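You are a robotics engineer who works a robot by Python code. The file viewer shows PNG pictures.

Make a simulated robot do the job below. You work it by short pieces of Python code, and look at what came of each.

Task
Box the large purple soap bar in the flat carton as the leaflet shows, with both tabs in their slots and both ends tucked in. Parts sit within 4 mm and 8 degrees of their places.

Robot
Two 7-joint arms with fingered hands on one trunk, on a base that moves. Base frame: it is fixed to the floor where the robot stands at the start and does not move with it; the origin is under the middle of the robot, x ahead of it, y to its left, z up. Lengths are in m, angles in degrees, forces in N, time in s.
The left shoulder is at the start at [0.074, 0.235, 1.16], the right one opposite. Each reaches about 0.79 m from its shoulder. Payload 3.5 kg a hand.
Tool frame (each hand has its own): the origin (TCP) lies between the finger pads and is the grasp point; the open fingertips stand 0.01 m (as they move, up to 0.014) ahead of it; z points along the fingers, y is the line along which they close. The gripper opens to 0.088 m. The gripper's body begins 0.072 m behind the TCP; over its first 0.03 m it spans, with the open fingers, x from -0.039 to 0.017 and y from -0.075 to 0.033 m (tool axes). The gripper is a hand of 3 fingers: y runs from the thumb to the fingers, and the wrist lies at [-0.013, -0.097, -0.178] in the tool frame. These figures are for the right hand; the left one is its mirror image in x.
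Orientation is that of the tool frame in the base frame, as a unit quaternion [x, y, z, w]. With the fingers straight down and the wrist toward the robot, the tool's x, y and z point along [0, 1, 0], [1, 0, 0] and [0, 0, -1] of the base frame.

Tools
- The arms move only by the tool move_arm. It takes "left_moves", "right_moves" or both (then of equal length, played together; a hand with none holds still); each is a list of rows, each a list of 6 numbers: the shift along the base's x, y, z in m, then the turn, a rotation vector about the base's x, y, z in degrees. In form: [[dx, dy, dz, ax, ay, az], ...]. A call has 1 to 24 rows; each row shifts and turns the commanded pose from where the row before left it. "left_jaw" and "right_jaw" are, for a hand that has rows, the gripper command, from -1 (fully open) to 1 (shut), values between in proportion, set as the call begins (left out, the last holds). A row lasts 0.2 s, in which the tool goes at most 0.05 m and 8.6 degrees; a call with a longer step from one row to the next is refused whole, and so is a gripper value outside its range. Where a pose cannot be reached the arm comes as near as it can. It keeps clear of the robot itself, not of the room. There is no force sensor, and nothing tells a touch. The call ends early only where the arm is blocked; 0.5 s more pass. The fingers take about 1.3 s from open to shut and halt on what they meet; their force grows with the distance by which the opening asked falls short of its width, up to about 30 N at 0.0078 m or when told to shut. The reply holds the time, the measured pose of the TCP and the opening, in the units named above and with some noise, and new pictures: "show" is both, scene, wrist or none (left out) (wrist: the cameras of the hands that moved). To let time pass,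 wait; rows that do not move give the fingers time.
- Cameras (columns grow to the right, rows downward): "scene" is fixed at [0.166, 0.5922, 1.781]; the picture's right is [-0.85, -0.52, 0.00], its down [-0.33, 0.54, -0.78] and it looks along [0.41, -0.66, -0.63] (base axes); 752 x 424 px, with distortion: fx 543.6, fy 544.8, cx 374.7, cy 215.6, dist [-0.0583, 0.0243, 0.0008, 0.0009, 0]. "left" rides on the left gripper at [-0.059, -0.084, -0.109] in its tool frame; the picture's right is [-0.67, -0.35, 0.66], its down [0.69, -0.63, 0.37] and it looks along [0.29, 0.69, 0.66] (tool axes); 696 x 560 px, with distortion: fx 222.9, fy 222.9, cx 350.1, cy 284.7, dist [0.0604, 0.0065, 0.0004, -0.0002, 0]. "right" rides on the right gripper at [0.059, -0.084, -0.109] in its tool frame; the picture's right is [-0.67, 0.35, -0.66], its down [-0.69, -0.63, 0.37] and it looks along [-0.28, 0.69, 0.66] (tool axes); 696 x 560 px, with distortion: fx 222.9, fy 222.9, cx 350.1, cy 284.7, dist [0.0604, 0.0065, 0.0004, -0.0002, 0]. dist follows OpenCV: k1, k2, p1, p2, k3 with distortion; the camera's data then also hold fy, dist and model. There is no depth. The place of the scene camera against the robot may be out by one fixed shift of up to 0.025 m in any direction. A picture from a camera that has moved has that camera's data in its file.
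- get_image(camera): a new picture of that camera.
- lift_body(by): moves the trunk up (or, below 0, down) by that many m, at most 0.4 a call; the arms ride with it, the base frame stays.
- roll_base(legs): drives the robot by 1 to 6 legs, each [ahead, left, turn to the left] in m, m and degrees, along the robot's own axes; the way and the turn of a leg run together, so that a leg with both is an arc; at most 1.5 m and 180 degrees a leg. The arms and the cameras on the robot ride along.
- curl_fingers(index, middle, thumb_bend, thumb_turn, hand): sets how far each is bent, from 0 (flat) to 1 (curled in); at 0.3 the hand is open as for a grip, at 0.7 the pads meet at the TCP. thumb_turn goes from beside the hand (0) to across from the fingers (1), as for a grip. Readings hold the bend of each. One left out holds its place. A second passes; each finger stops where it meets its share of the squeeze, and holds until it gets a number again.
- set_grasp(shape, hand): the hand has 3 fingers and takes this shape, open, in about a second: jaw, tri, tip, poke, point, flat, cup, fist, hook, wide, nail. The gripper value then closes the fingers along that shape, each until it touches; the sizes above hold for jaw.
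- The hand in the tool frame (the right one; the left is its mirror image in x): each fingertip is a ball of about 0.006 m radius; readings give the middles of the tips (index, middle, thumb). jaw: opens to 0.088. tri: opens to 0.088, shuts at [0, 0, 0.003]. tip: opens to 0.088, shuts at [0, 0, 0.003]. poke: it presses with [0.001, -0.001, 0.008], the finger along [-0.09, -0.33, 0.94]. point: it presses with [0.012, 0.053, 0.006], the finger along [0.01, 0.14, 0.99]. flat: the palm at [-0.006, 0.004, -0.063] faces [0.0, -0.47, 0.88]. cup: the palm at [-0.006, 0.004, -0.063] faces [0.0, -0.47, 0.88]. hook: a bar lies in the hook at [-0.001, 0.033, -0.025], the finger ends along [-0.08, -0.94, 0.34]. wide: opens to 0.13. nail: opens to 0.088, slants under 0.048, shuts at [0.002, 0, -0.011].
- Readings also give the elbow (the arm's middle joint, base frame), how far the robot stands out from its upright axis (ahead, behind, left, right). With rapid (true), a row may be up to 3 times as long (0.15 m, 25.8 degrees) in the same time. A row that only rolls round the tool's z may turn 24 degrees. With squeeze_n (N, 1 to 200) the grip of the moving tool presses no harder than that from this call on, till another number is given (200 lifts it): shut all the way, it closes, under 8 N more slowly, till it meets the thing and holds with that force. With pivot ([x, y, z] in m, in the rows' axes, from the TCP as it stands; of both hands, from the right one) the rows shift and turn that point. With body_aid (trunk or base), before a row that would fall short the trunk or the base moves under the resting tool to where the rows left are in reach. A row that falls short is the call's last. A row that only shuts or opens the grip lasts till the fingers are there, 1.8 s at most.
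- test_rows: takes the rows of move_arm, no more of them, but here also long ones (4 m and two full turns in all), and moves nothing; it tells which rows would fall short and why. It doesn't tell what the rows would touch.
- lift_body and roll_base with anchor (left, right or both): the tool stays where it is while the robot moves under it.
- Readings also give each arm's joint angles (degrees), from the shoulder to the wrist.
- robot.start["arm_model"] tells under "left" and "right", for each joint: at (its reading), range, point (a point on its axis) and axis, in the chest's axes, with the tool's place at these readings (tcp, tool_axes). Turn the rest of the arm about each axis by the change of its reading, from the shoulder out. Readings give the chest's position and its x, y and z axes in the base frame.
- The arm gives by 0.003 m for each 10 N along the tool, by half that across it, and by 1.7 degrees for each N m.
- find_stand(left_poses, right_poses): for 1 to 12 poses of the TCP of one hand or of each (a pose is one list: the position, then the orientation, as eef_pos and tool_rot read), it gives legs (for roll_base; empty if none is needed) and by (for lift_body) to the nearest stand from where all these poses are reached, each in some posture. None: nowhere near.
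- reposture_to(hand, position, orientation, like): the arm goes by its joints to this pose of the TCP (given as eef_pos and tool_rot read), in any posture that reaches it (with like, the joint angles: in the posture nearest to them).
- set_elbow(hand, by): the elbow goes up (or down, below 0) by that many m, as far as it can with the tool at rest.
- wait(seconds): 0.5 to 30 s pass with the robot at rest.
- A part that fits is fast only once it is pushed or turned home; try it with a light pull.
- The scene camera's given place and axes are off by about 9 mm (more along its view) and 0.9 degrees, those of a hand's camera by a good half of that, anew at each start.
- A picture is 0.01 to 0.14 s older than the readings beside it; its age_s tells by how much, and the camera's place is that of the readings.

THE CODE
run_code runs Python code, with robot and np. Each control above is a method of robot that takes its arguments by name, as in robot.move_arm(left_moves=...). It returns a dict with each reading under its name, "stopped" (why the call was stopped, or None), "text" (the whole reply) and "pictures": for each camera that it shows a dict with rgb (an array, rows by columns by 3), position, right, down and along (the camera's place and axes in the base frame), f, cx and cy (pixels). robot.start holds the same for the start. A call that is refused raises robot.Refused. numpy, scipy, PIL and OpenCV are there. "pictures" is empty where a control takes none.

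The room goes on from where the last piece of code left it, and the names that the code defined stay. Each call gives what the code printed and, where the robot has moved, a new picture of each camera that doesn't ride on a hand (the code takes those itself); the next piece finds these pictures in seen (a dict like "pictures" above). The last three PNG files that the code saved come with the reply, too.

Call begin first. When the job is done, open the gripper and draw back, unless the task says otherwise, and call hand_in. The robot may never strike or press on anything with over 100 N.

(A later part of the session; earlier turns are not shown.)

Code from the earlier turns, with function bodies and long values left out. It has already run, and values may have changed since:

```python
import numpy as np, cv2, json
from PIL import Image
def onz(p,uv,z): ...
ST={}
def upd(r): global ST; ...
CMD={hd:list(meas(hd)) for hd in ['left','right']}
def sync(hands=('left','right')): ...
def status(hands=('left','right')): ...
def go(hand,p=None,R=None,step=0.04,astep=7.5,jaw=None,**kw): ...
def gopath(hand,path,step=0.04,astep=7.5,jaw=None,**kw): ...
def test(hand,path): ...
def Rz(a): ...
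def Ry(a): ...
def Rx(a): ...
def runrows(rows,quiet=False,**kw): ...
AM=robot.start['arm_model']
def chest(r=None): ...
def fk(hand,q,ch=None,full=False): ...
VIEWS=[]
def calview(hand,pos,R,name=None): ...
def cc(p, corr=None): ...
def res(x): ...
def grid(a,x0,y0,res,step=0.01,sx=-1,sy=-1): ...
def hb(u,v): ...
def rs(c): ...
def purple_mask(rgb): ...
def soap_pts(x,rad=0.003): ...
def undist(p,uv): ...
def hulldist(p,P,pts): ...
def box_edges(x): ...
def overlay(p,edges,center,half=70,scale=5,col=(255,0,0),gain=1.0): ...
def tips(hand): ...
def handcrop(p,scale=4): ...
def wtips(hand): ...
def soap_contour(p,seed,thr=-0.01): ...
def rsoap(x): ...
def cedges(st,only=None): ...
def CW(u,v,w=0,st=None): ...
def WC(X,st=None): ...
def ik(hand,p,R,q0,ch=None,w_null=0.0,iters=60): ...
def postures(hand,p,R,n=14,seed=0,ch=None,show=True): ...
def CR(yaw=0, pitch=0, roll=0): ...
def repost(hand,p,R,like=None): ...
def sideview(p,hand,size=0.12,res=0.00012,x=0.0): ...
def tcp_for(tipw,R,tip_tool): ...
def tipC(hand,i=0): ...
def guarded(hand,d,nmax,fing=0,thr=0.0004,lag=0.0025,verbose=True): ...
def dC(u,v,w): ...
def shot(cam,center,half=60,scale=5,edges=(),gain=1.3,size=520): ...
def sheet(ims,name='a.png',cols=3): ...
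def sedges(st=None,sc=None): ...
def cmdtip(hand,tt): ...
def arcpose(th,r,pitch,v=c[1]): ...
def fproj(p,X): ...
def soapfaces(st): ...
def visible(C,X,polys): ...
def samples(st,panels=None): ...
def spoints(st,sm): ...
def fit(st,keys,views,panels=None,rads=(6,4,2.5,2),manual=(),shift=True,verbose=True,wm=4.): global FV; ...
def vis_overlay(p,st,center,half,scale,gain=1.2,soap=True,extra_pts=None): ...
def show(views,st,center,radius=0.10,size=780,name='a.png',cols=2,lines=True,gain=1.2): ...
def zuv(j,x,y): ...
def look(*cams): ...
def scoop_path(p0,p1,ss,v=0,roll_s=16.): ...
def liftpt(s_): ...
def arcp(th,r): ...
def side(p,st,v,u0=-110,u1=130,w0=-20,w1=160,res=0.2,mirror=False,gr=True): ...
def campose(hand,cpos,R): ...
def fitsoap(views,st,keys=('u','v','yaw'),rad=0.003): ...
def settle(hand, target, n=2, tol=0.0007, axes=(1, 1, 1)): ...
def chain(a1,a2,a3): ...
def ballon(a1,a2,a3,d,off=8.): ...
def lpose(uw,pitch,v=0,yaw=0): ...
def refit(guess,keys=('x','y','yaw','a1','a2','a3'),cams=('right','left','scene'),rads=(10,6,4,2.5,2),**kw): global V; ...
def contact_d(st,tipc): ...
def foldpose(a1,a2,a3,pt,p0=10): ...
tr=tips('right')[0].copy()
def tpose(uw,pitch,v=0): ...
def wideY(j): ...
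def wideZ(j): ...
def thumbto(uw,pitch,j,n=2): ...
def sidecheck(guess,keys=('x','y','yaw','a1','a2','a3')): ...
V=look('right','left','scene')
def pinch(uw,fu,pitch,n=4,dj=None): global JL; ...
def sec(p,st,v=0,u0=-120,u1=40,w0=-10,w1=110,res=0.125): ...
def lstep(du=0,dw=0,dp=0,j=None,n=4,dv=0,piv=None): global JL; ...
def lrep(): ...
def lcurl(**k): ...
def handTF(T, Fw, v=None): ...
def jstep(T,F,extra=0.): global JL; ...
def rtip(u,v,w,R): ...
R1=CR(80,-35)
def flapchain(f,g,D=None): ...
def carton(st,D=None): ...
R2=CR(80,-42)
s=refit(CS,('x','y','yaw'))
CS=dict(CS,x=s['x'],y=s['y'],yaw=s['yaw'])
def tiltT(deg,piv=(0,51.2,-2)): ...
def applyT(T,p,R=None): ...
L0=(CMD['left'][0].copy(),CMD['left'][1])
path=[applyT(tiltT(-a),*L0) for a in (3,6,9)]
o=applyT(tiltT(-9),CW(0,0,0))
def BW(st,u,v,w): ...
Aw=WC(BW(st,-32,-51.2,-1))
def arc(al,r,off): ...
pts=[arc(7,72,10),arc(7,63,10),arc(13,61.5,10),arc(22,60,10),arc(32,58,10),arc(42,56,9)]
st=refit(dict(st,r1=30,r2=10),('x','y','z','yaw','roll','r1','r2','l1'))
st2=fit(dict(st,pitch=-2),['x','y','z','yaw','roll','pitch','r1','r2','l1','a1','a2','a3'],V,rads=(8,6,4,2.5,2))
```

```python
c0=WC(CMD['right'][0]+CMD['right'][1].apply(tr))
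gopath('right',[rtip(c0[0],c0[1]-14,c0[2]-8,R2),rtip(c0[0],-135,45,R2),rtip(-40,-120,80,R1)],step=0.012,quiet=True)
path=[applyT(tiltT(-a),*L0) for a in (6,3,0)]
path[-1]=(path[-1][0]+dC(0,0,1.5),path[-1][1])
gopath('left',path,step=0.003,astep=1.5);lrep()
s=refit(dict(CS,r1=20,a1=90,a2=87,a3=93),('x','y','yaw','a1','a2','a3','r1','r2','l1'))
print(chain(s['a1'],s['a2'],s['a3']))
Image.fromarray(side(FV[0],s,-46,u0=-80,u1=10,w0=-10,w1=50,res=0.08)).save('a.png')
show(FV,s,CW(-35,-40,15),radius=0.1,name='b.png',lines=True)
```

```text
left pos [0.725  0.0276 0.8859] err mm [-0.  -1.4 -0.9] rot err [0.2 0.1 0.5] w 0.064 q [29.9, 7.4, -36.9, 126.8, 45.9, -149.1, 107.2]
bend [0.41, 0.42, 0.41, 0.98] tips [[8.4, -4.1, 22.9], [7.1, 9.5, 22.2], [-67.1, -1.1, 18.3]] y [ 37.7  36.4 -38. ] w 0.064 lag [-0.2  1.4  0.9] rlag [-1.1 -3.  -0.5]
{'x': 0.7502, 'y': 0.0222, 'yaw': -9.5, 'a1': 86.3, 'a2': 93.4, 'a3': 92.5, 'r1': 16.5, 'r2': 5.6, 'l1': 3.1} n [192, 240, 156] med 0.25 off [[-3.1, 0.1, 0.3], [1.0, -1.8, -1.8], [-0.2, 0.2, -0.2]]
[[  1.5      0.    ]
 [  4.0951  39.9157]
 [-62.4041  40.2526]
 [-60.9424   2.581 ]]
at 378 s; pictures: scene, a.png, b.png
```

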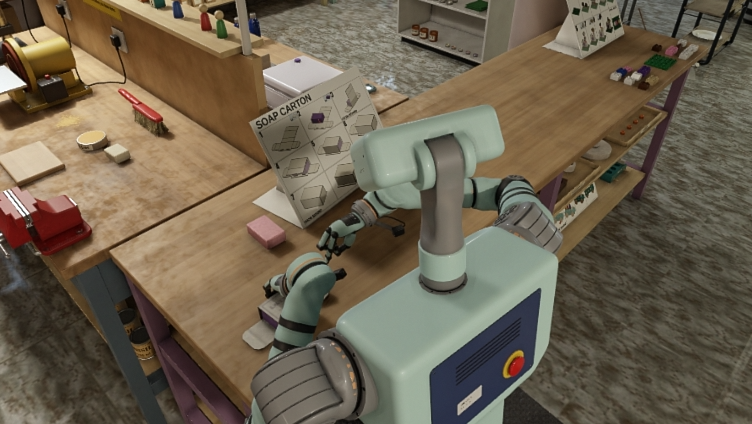

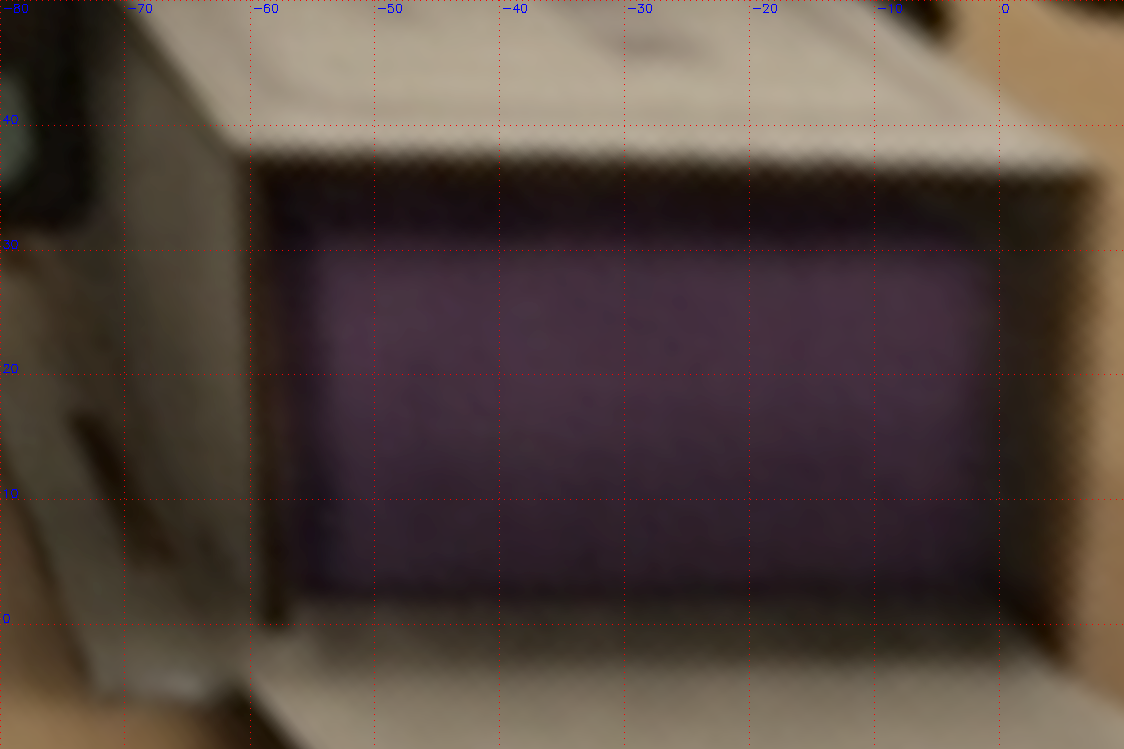

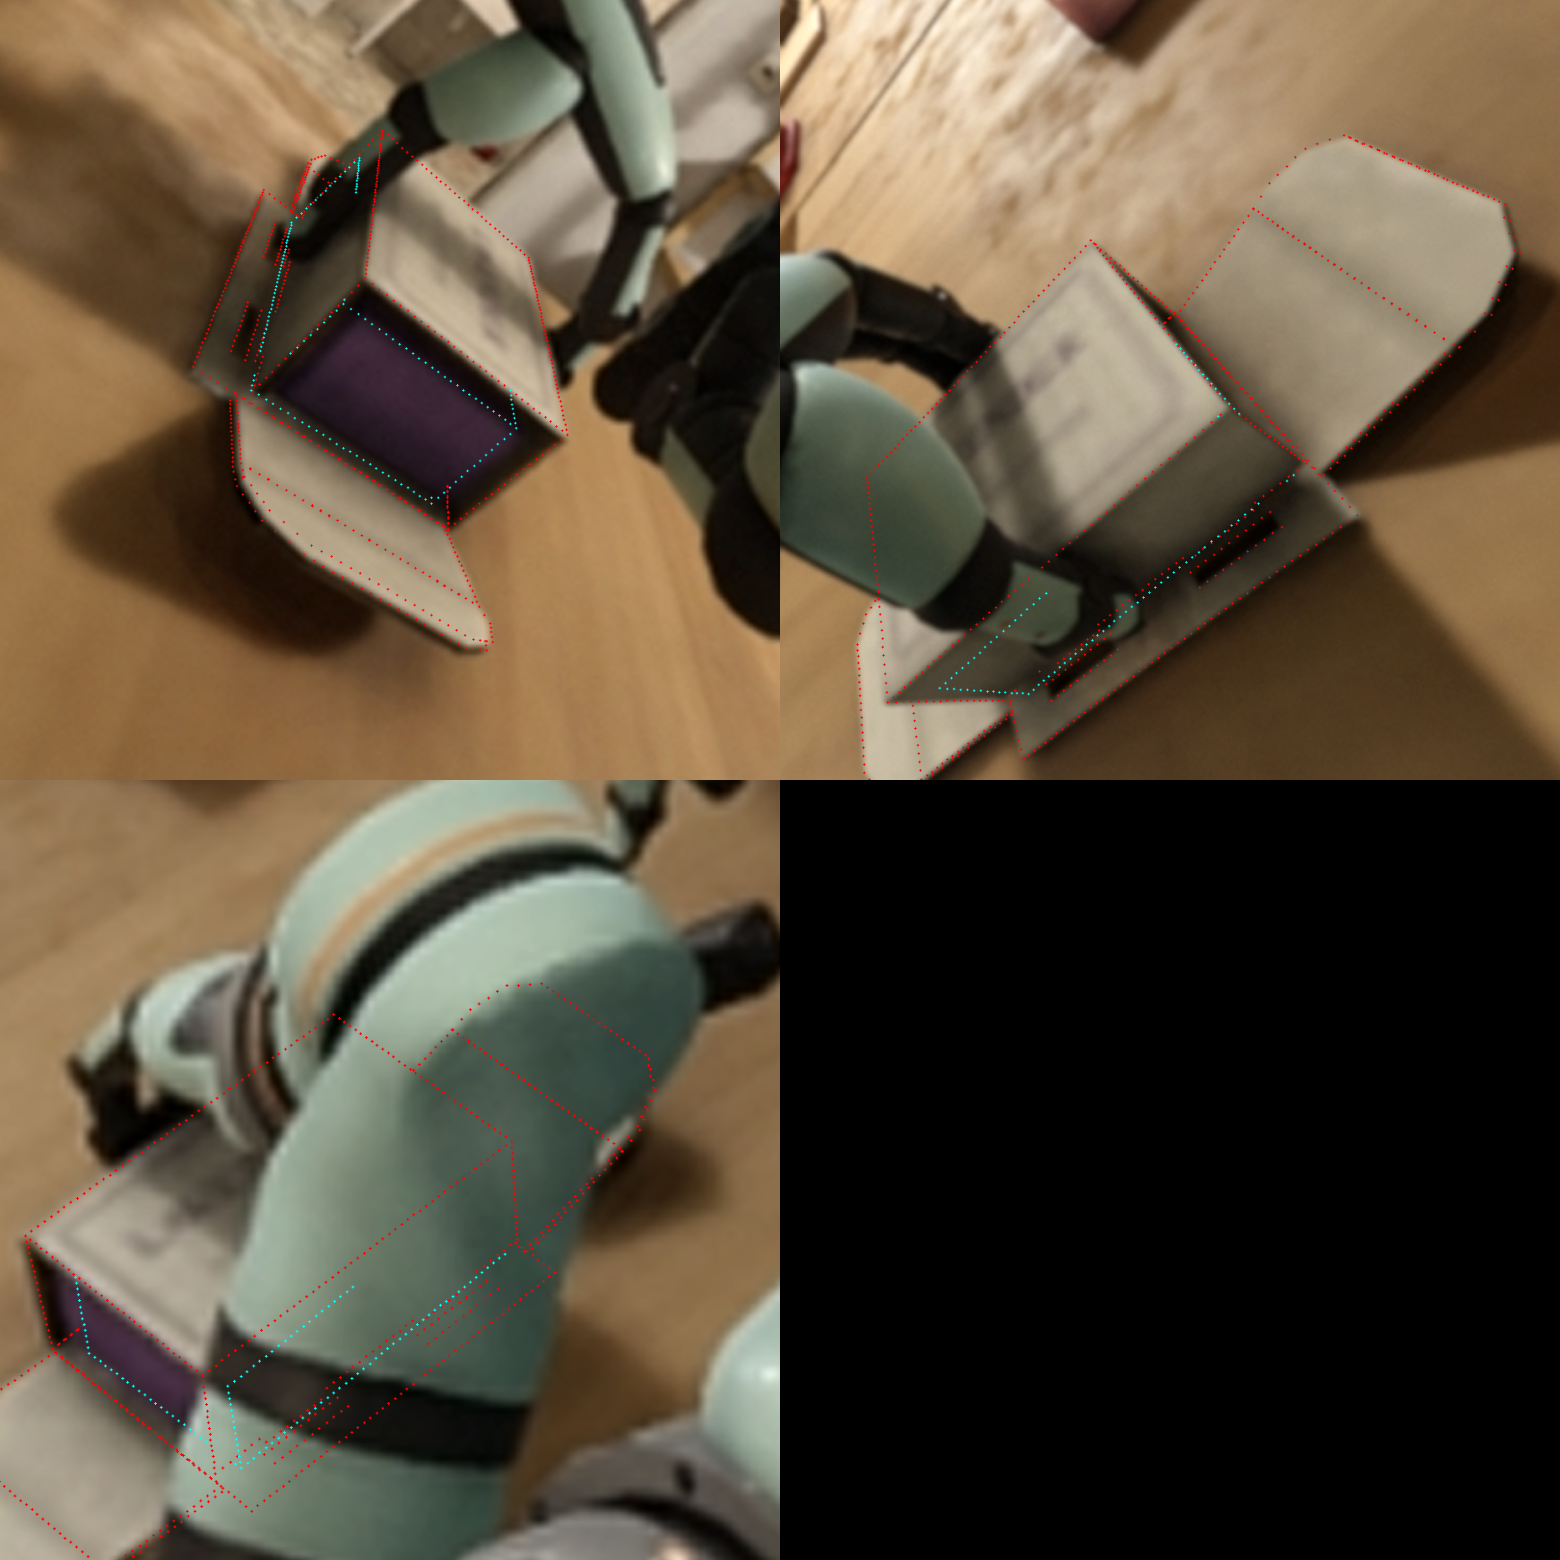

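```python
CS=dict(CS,x=s['x'],y=s['y'],yaw=s['yaw'])
go('right',*rtip(-45,-175,110,R1),step=0.03,quiet=True)
L0=(CMD['left'][0].copy(),CMD['left'][1])
path=[applyT(tiltT(-a,(0,51.2,-1.0)),*L0) for a in range(5,41,5)]
print(test('left',path)['text'])
```

```text
every row is in reach
left fingertips at the last pose, as now bent (base frame): [[0.765, 0.045, 0.913], [0.766, 0.055, 0.904], [0.692, 0.058, 0.907]]
at 379 s; pictures: scene
```

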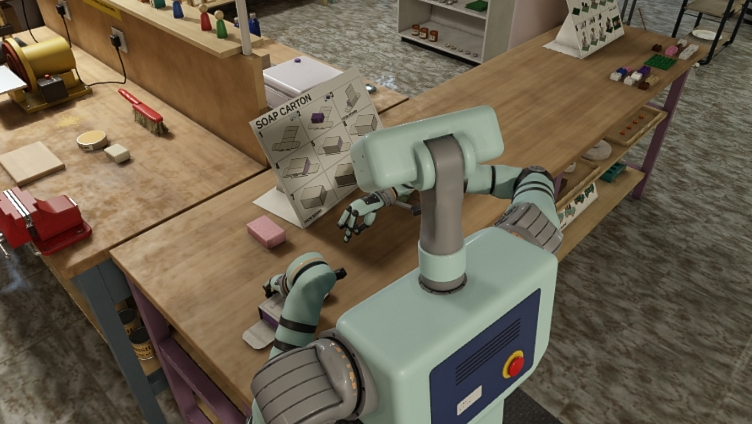

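```python
runrows({'left':[[0]*6]},quiet=True,left_jaw=1,squeeze_n=20)
upd(robot.wait(seconds=0.5));lrep()
gopath('left',path[:4],step=0.006,astep=2.5);lrep()
o=applyT(tiltT(-20),CW(0,0,0))
st=refit(dict(s,x=o[0],y=o[1],z=o[2],roll=-19,l1=17),('x','y','z','yaw','roll','l1','l2'))
show(FV,st,CW(-35,20,25),radius=0.12,name='b.png',lines=True)
```

```text
bend [0.43, 0.43, 0.41, 0.99] tips [[10.4, -3.8, 23.5], [10.5, 11.1, 22.8], [-61.9, 3.0, 19.0]] y [ 35.7  35.6 -36.8] w 0.0617 lag [-0.6  0.3  0.7] rlag [ 1.1 -2.5 -0.4]
left pos [0.7273 0.0412 0.9006] err mm [ 0.3  0.7 -1.3] rot err [0.  0.1 0. ] w 0.0618 q [25.3, 20.1, -31.2, 136.2, 46.7, -122.8, 105.1]
bend [0.43, 0.43, 0.41, 1.0] tips [[10.0, 9.0, 40.2], [10.1, 22.7, 34.5], [-61.8, 14.7, 32.6]] y [ 35.7  35.6 -36.4] w 0.0618 lag [-0.2 -0.8  1.3] rlag [ 1.  -2.7 -0.4]
{'x': 0.7534, 'y': 0.0283, 'z': 0.877, 'yaw': -10.9, 'roll': -16.8, 'l1': 18.0, 'l2': -1.3} n [97, 241, 185] med 0.25 off [[-0.1, 0.2, 0.7], [1.2, -1.1, -0.3], [-0.2, 0.2, -0.1]]
at 383 s; pictures: scene, b.png
```

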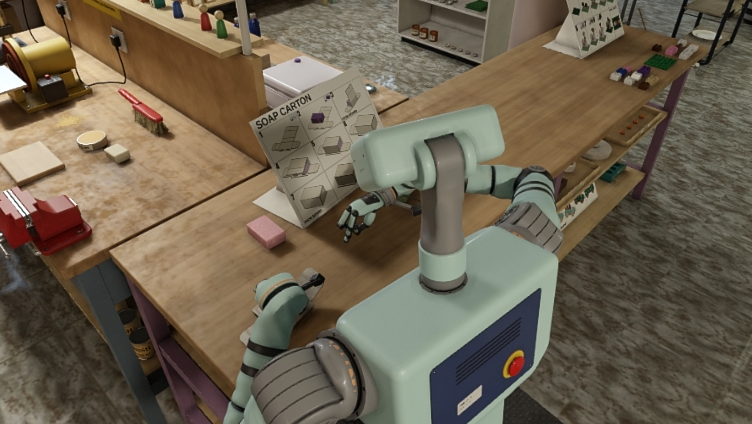

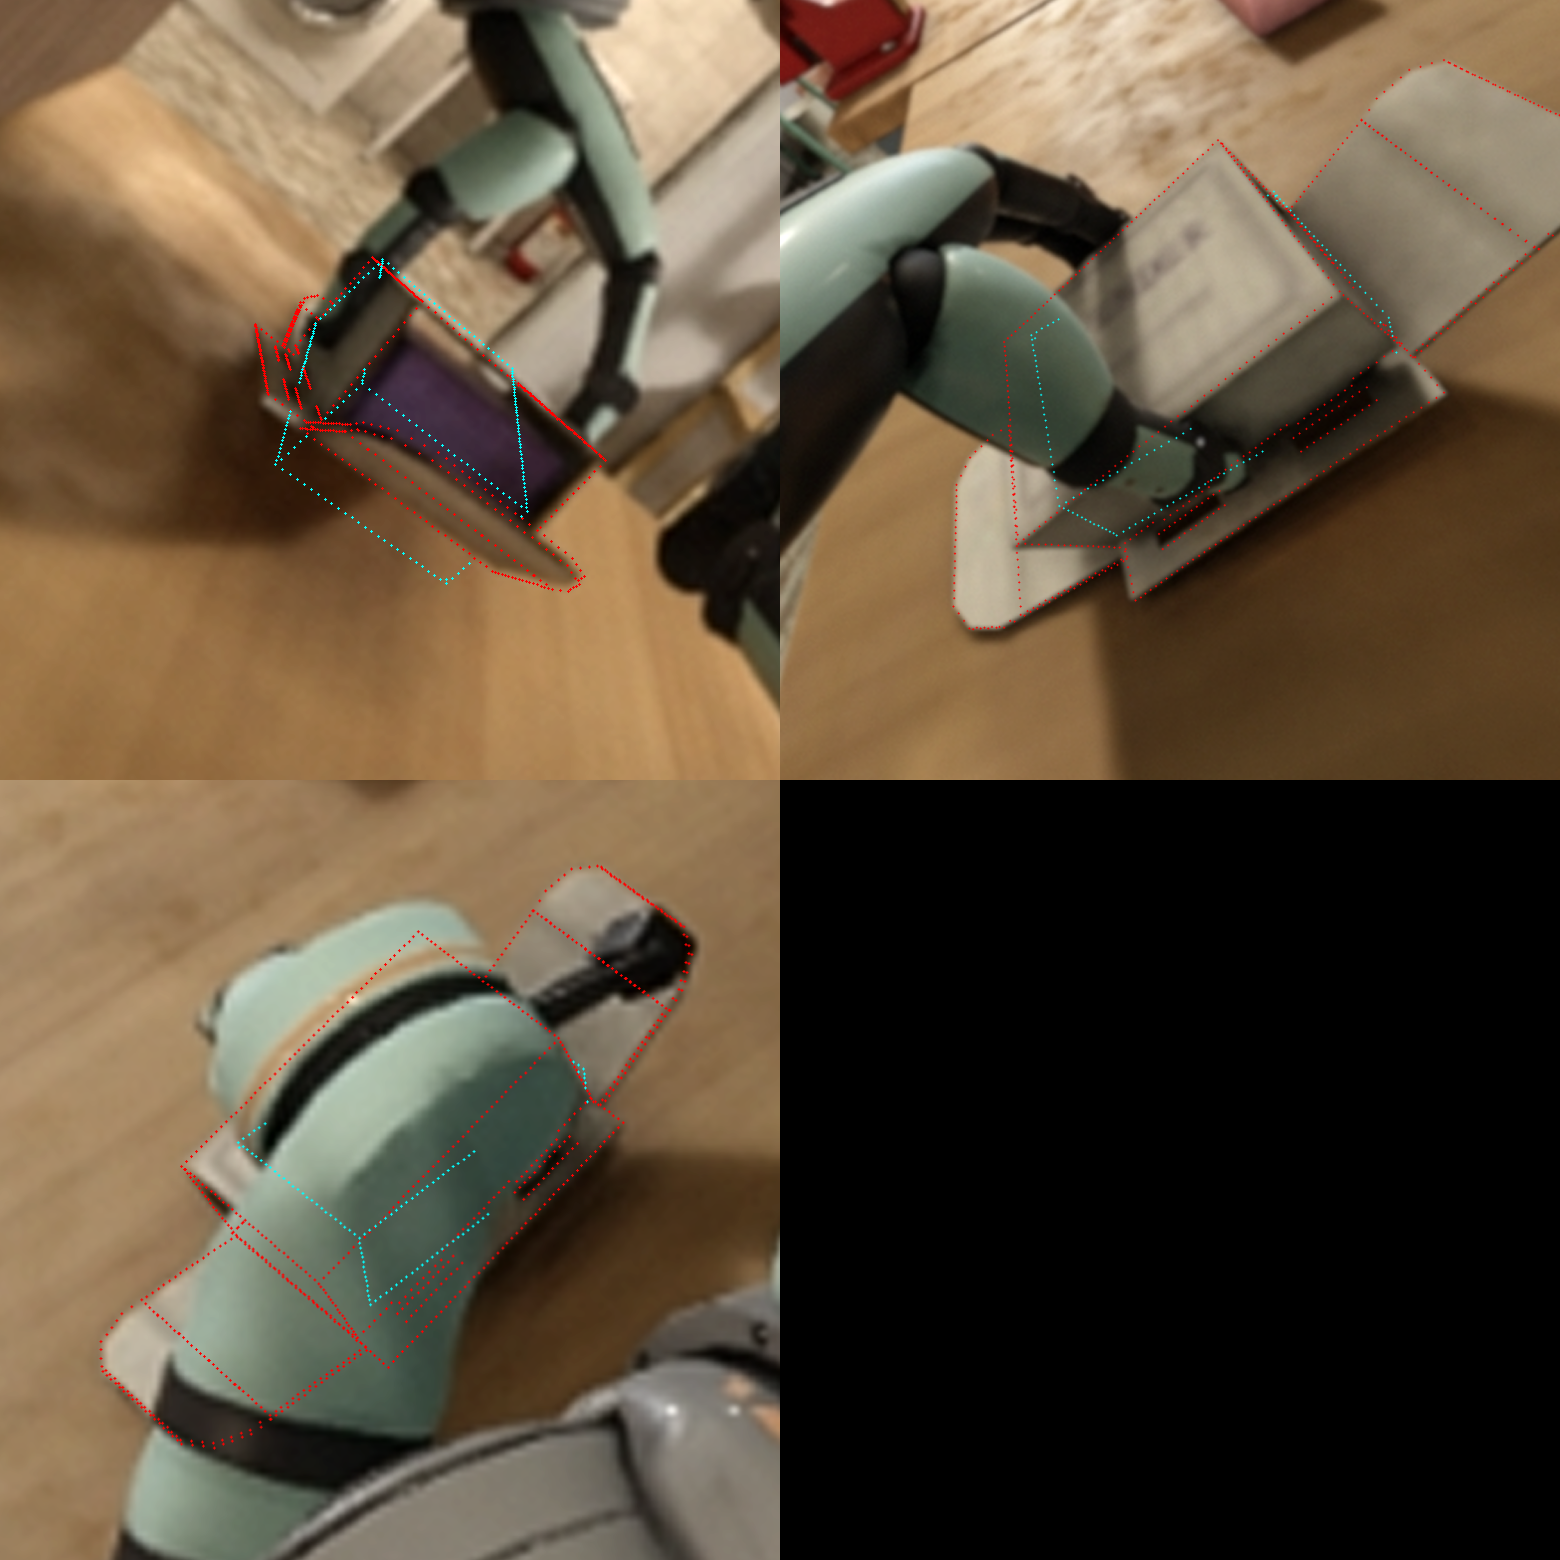

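```python
path=[applyT(tiltT(-a,(0,51.2,-1.0)),*L0) for a in (25,30,35,40,44)]
gopath('left',path,step=0.008,astep=3);lrep()
o=applyT(tiltT(-44),CW(0,0,0))
st=refit(dict(s,x=o[0],y=o[1],z=o[2],roll=-40,l1=38,a1=83),('x','y','z','yaw','roll','l1','l2'))
show(FV,st,CW(-35,20,35),radius=0.12,name='b.png',lines=False)
path=[applyT(tiltT(-a,(0,51.2,-1.0)),*L0) for a in (40,35,30,25,20,15,10,5,0)]
gopath('left',path,step=0.008,astep=3);lrep()
s=refit(dict(s,l1=14,a1=84),('x','y','yaw','a1','a2','a3','r1','r2','l1','l2'))
show(FV,s,CW(-35,10,25),radius=0.12,name='a.png',lines=True)
```

```text
left pos [0.7298 0.0601 0.9126] err mm [-0.4  0.2 -0.8] rot err [0.1 0.1 0.2] w 0.0629 q [11.9, 30.1, -21.1, 139.9, 43.5, -83.6, 96.1]
bend [0.42, 0.43, 0.41, 0.99] tips [[9.6, 29.7, 53.6], [10.5, 40.0, 43.3], [-63.2, 30.6, 46.1]] y [ 35.9  36.7 -37.1] w 0.0629 lag [ 0.5 -0.1  0.8] rlag [ 0.1 -2.9  0.2]
{'x': 0.754, 'y': 0.0426, 'z': 0.8942, 'yaw': -9.3, 'roll': -39.7, 'l1': 41.9, 'l2': -2.3} n [68, 195, 192] med 0.26 off [[10.5, 0.1, 0.6], [0.1, -0.1, -0.6], [-0.1, 0.0, -0.0]]
left pos [0.7252 0.0268 0.8865] err mm [ 0.2 -2.2 -0.3] rot err [0.1 0.2 0.2] w 0.0629 q [30.6, 8.4, -37.3, 126.9, 47.2, -149.1, 108.3]
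bend [0.43, 0.43, 0.41, 1.0] tips [[10.1, -5.9, 22.9], [11.2, 9.5, 24.1], [-62.1, 1.6, 18.6]] y [ 35.4  36.4 -37. ] w 0.0629 lag [-0.5  2.1  0.3] rlag [ 0.8 -2.4  1.4]
{'x': 0.7514, 'y': 0.0215, 'yaw': -11.4, 'a1': 86.9, 'a2': 93.6, 'a3': 92.2, 'r1': 16.1, 'r2': 4.7, 'l1': 22.3, 'l2': 0.3} n [206, 232, 160] med 0.26 off [[-0.4, 0.0, 0.4], [0.2, -0.7, -1.6], [0.1, 0.5, -0.2]]
at 390 s; pictures: scene, b.png, a.png
```

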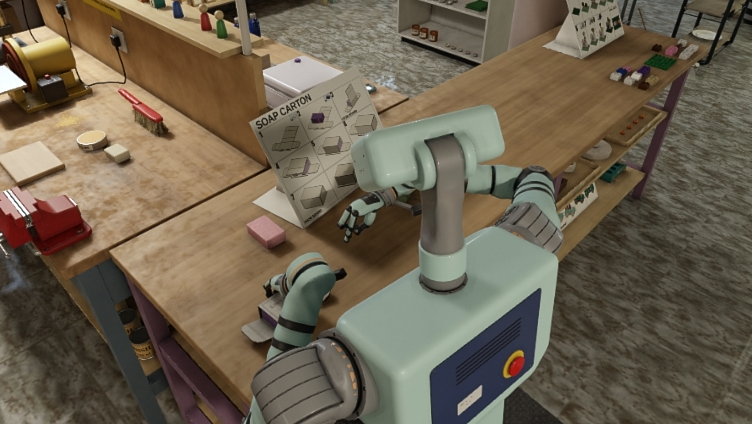

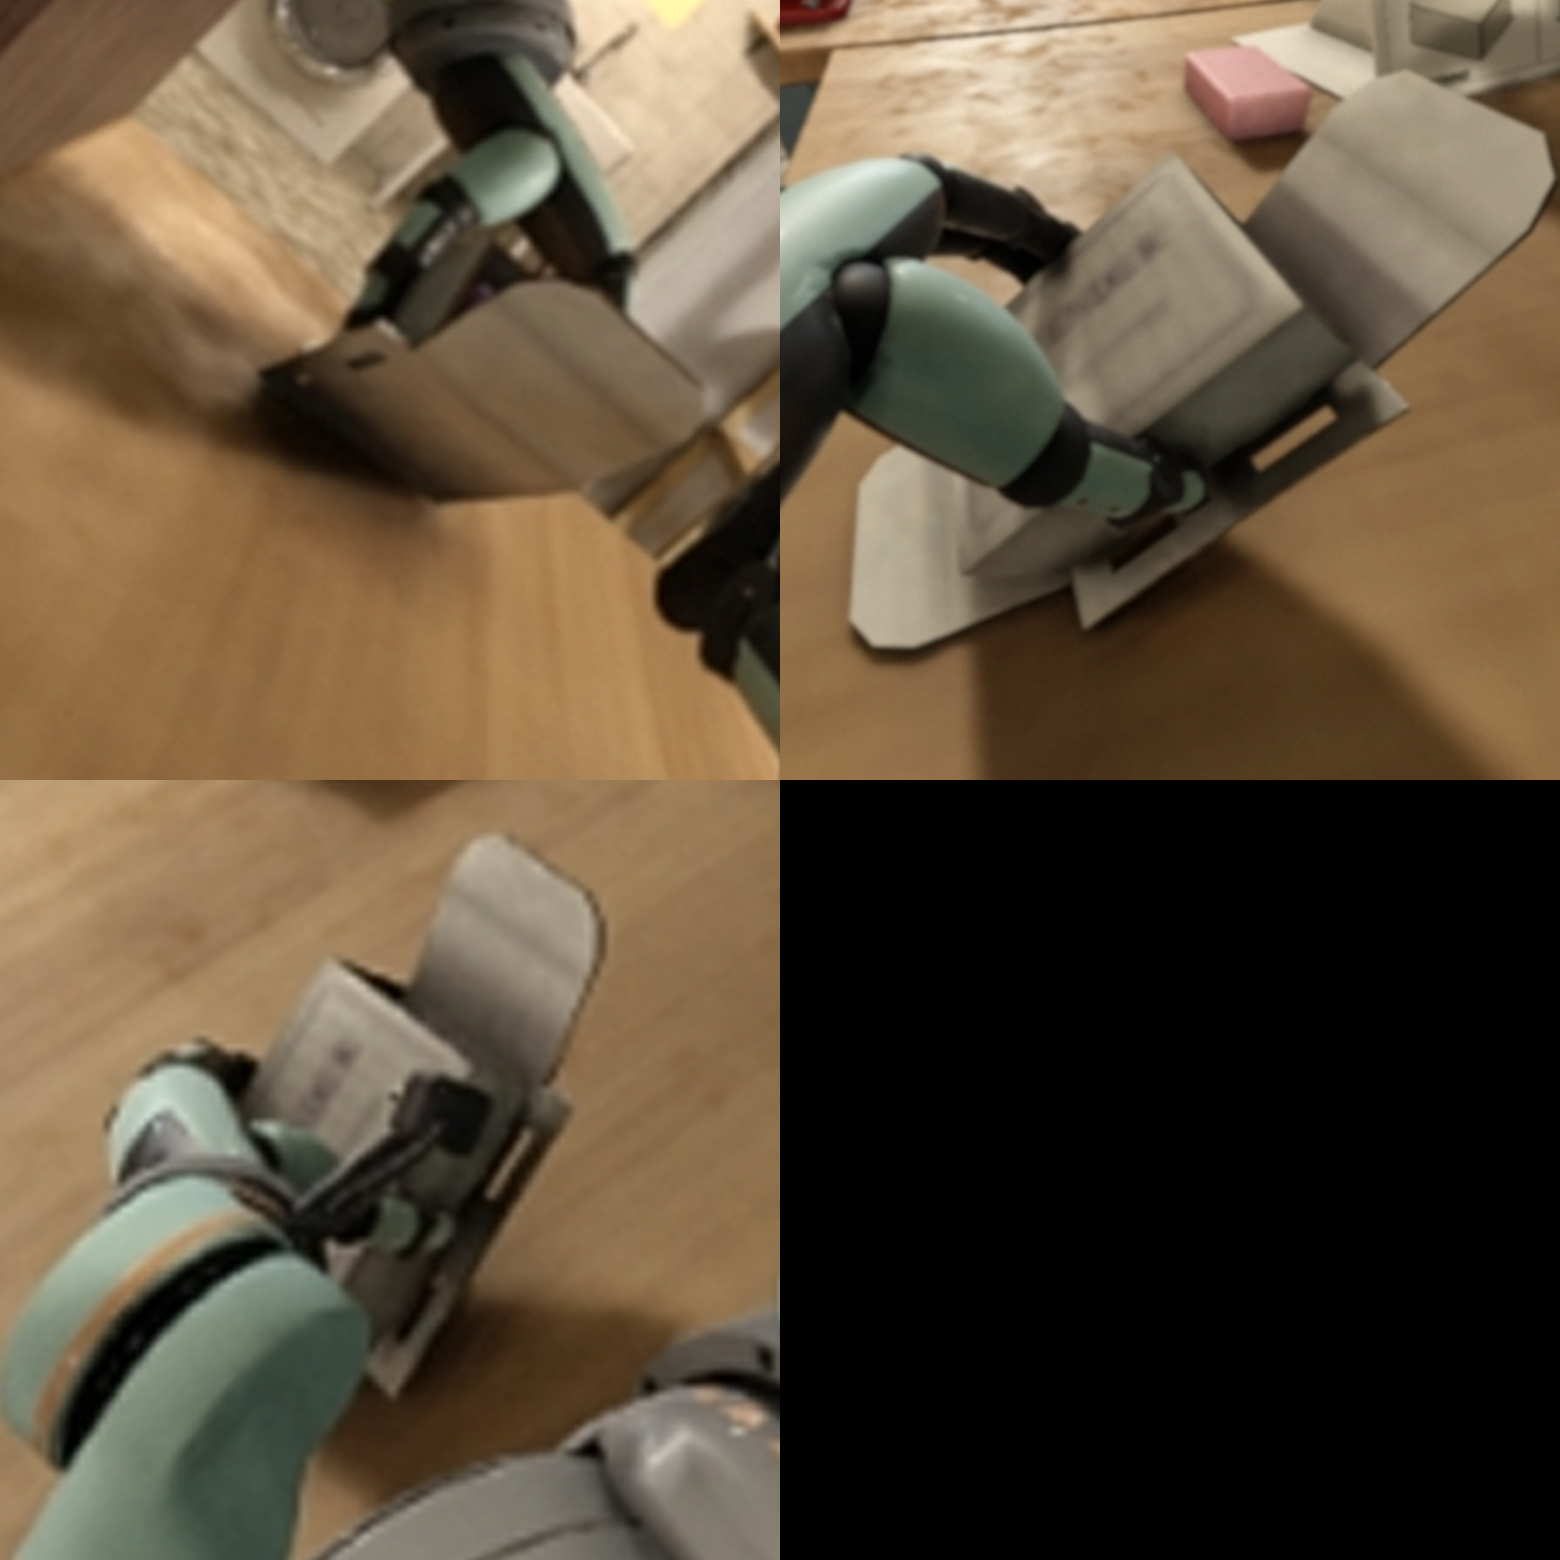

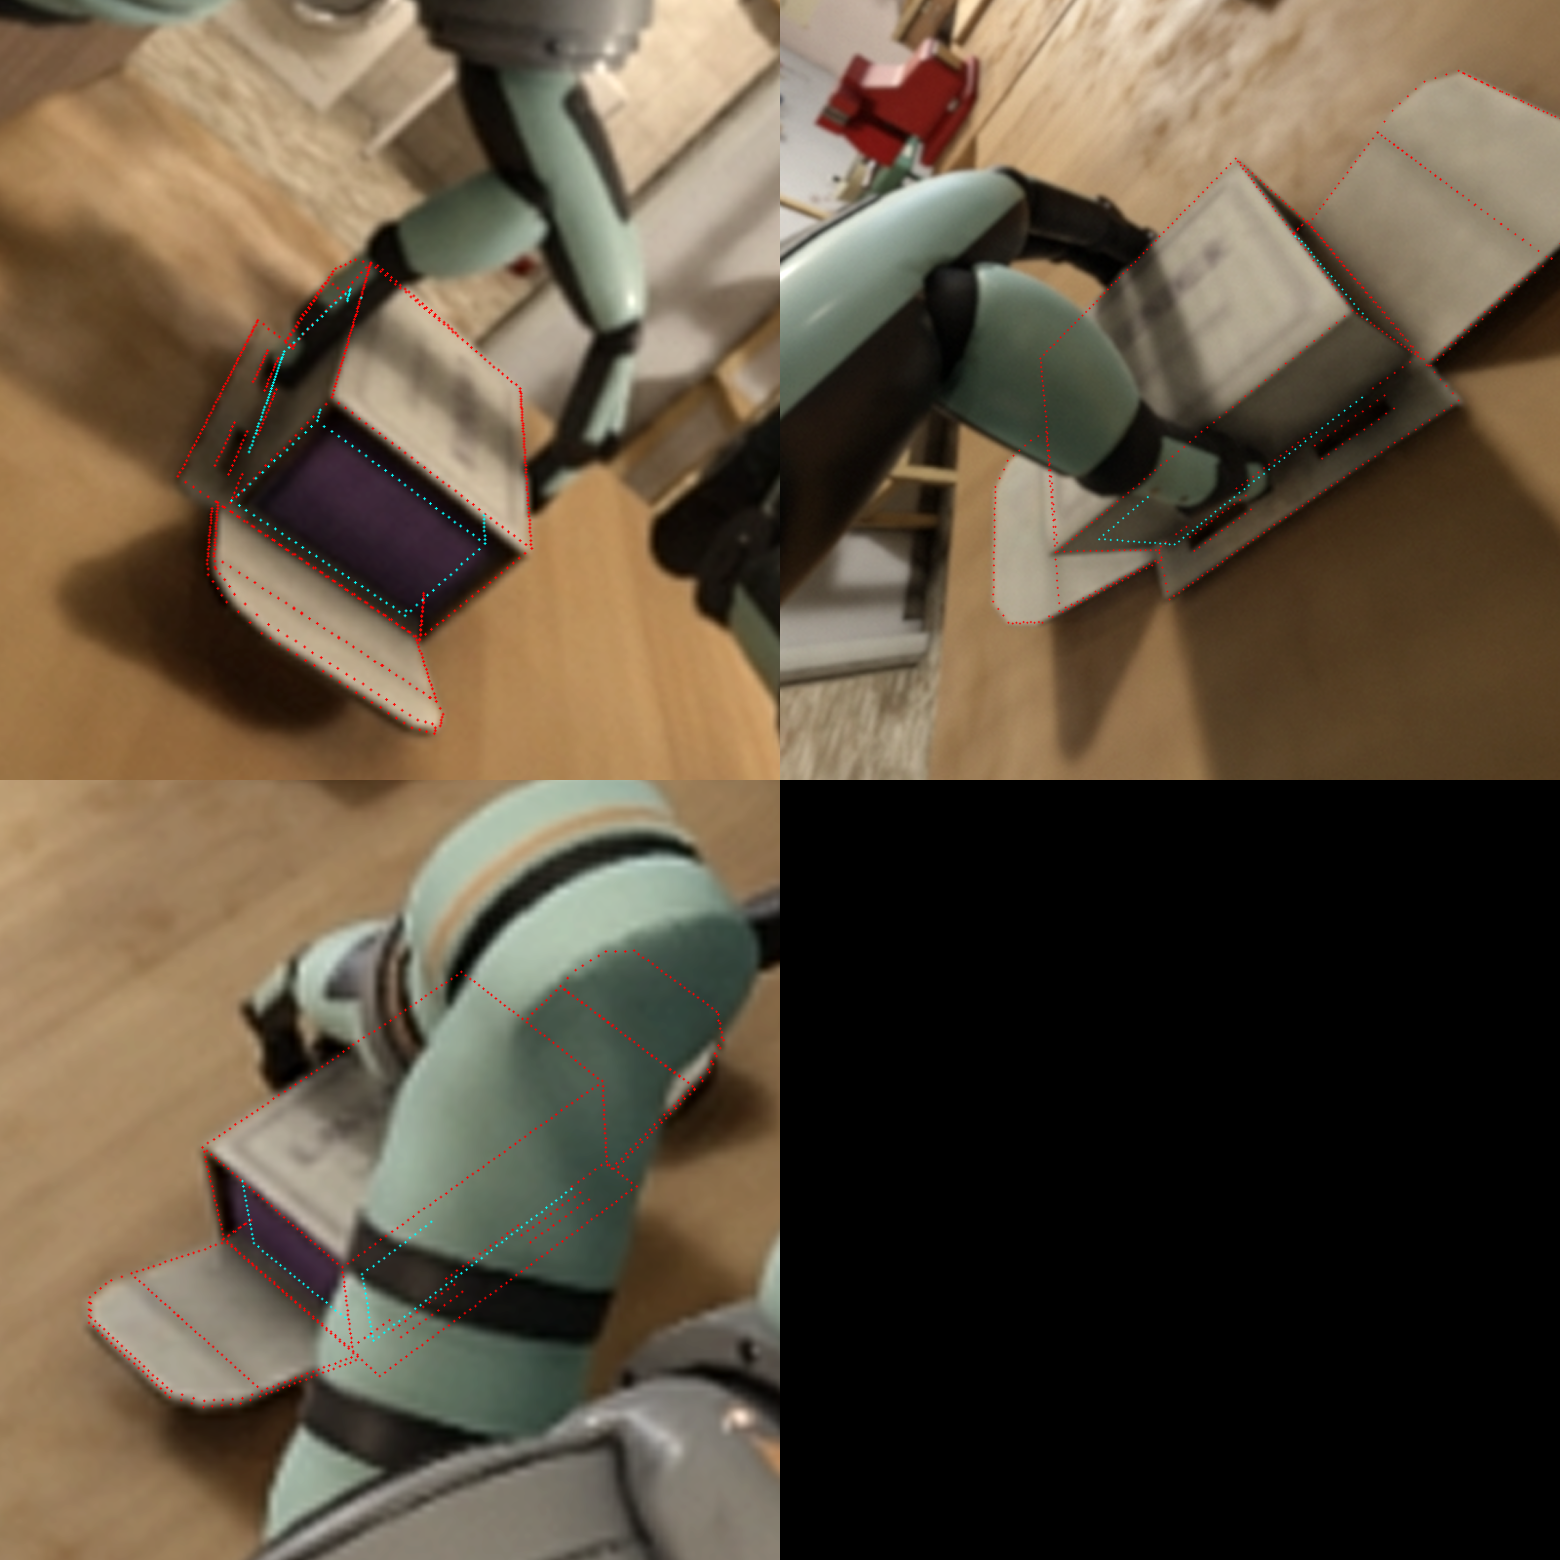

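```python
p=V[2]
a=p['rgb'];Image.fromarray(cv2.resize(a[140:260,230:470],None,fx=6,fy=6,interpolation=cv2.INTER_CUBIC)).save('a.png')
p0=VIEWS[0];print(p0['cam'])
s0=robot.start['pictures']['scene']
Image.fromarray(cv2.resize(s0['rgb'][140:380,200:470],None,fx=4,fy=4,interpolation=cv2.INTER_CUBIC)).save('b.png')
```

```text
left
at 390 s; pictures: a.png, b.png
```

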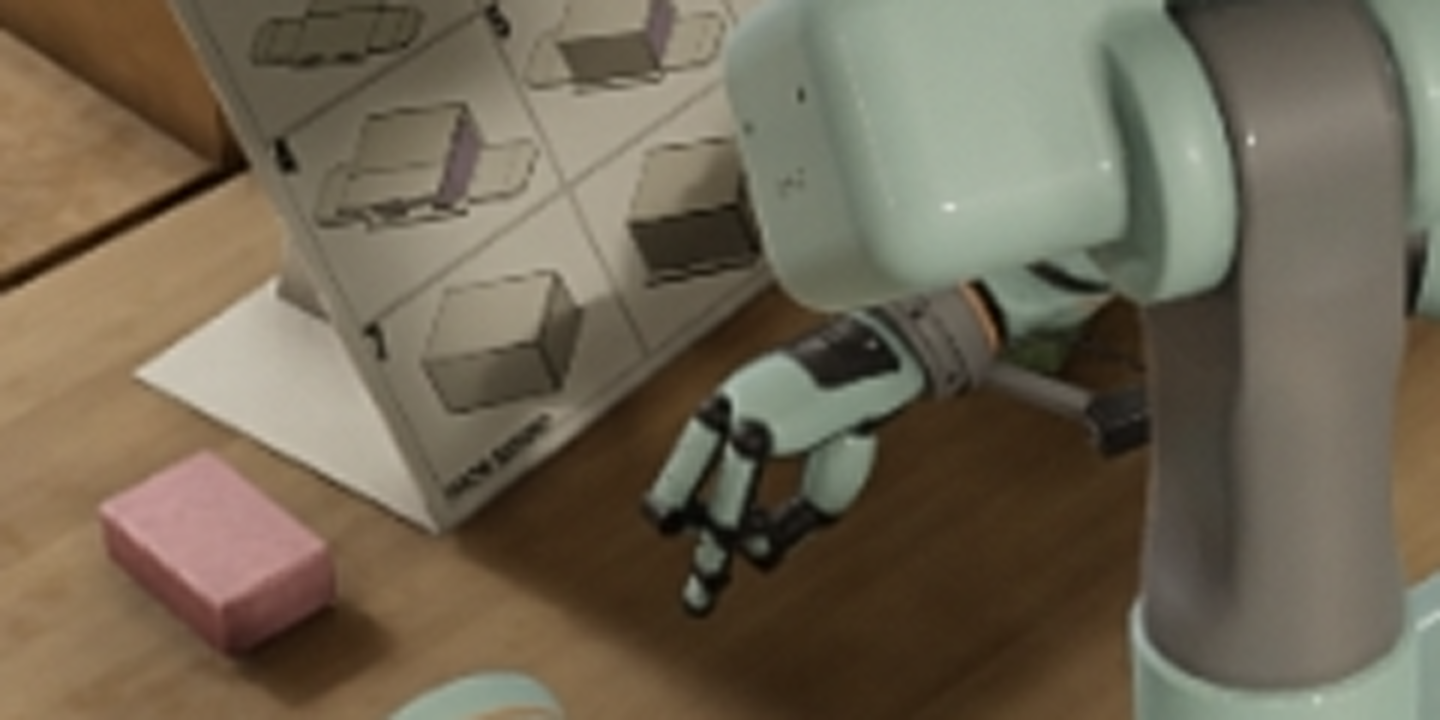

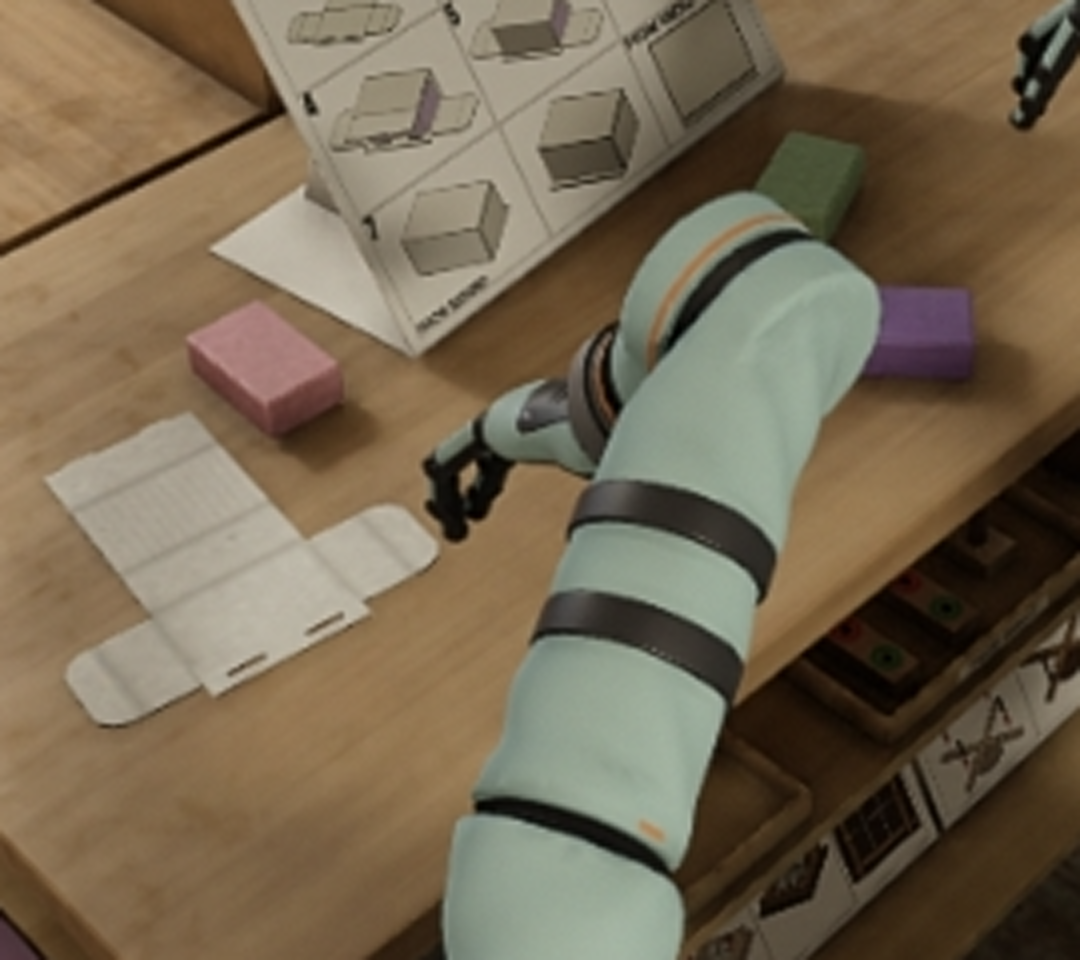

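```python
f=lambda x,y,z:np.round(onz(p,np.array([[200+x/4,140+y/4]]),z)[0],3)
print('green',f(755,185,0.888),f(795,133,0.888),f(865,145,0.888),f(830,215,0.888))
print('pink',f(190,342,0.885),f(262,302,0.885),f(343,372,0.885),f(268,403,0.885))
print('leaflet',f(415,355,0.86),f(785,75,0.86))
CSsave=dict(CS)
for cand in [dict(x=0.815,y=0.004,yaw=-18)]:
    CS=dict(CSsave,**cand)
    for hand,sg in (('right',-1),('left',1)):
        for (v,w,yaw,pit) in ((120,15,80,-42),(60,50,80,-45),(60,42,80,-55)):
            R=CR(-sg*yaw,pit);P=CW(-32,sg*v,w)
            q,e,m=ik(hand,P,R,ST[hand+'_joint angles'],None,w_null=0.3)
            print(hand,v,w,pit,'q',np.round(q),'e',round(e,4),'m',round(m),'elbow',np.round(fk(hand,q,None,True)[2][3],2),'wrist',np.round(P+R.apply([0.013*sg,-0.097,-0.178]),3))
CS=CSsave
```

```text
green [ 0.76  -0.471  0.888] [ 0.768 -0.541  0.888] [ 0.718 -0.555  0.888] [ 0.698 -0.468  0.888]
pink [ 0.98  -0.133  0.885] [ 0.968 -0.189  0.885] [ 0.878 -0.162  0.885] [ 0.898 -0.115  0.885]
leaflet [ 0.87  -0.222  0.86 ] [ 0.834 -0.642  0.86 ]
right 120 15 -42 q [ 29.  25. -15.  93. 119. -73. -46.] e 0.0 m 45 elbow [ 0.39 -0.29  0.9 ] wrist [ 0.669 -0.275  0.945]
right 60 50 -45 q [ 34.  25. -24.  96. 115. -59. -44.] e 0.0 m 48 elbow [ 0.41 -0.29  0.91] wrist [ 0.686 -0.221  0.97 ]
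right 60 42 -55 q [ 28.  11. -11.  90. 119. -73. -53.] e 0.0 m 34 elbow [ 0.4  -0.22  0.87] wrist [ 0.683 -0.227  0.927]
left 120 15 -42 q [ 62.  72. -86.  89.  -3.  56.  38.] e 0.0 m 55 elbow [0.69 0.48 1.11] wrist [0.861 0.316 0.945]
left 60 50 -45 q [ 67.  70. -86.  97.   6.  46.  39.] e 0.0 m 47 elbow [0.71 0.47 1.12] wrist [0.843 0.262 0.97 ]
left 60 42 -55 q [ 51.  64. -69.  91.  -2.  55.  37.] e 0.0 m 53 elbow [0.69 0.47 1.06] wrist [0.844 0.269 0.927]
at 390 s; pictures: none, as the robot has not moved
```

```python
CS=dict(CS,x=s['x'],y=s['y'],yaw=s['yaw'])
new=dict(CS,x=0.815,y=0.004,yaw=-18)
pl,Rl=CMD['left'];rel=WC(pl);Q=Rz(new['yaw']-CS['yaw'])
p2=CW(*rel,new)
gopath('left',[(pl+[0,0,0.006],Rl),(p2+[0,0,0.006],Q*Rl),(p2,Q*Rl)],step=0.008,astep=2)
CS=dict(new,**{k:s[k] for k in ('a1','a2','a3','r1','r2','l1','l2')})
sync(['right'])
R1=CR(80,-35)
gopath('right',[rtip(-45,-110,85,R1),rtip(-50,-30,62,R1)],step=0.025,astep=5)
upd(robot.wait(seconds=0.5));status(['right']);print(ST['right_elbow'])
s=sidecheck(dict(CS));CS=dict(s);lrep()
Image.fromarray(side(FV[0],s,-46,u0=-80,u1=10,w0=-10,w1=50,res=0.08)).save('a.png')
show(FV,s,CW(-35,-10,25),radius=0.11,name='b.png',lines=True)
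```

```text
left pos [0.7906 0.0135 0.8864] err mm [ 0.9 -0.9 -0.4] rot err [0.1 0.3 0.1] w 0.0634 q [40.5, 18.6, -35.4, 116.9, 50.1, -128.6, 96.6]
right pos [ 0.7585 -0.0094  0.9269] err mm [-1.3  0.9  0.5] rot err [-0.5  0.4  0.3] w 0.0 q [61.3, 47.1, -62.5, 104.9, 112.6, -25.1, -34.5]
right pos [ 0.7583 -0.0096  0.9269] err mm [-1.5  0.7  0.5] rot err [-0.5  0.4  0.3] w 0.0 q [61.2, 47.1, -62.4, 105.0, 112.5, -25.0, -34.5]
[0.4709, -0.3696, 1.0409]
{'x': 0.8169, 'y': 0.0054, 'yaw': -16.4, 'a1': 88.5, 'a2': 90.1, 'a3': 95.5} n [181, 197, 174] med 0.25 off [[-3.2, 1.4, -0.3], [0.5, -0.3, 0.1], [-0.2, -0.0, -0.1]]
   hinge3 [-63.9  41.7] tab [-61.    1.1] shift [1.4 2.  0. ] d,off [23.7  1.7]
bend [0.42, 0.43, 0.41, 0.99] tips [[8.2, -3.9, 21.9], [8.8, 9.9, 23.6], [-63.9, 0.6, 17.9]] y [ 35.7  36.4 -36.5] w 0.0634 lag [-1.   0.4  0.7] rlag [ 1.6 -0.3 -0.5]
at 395 s; pictures: scene, a.png, b.png
```

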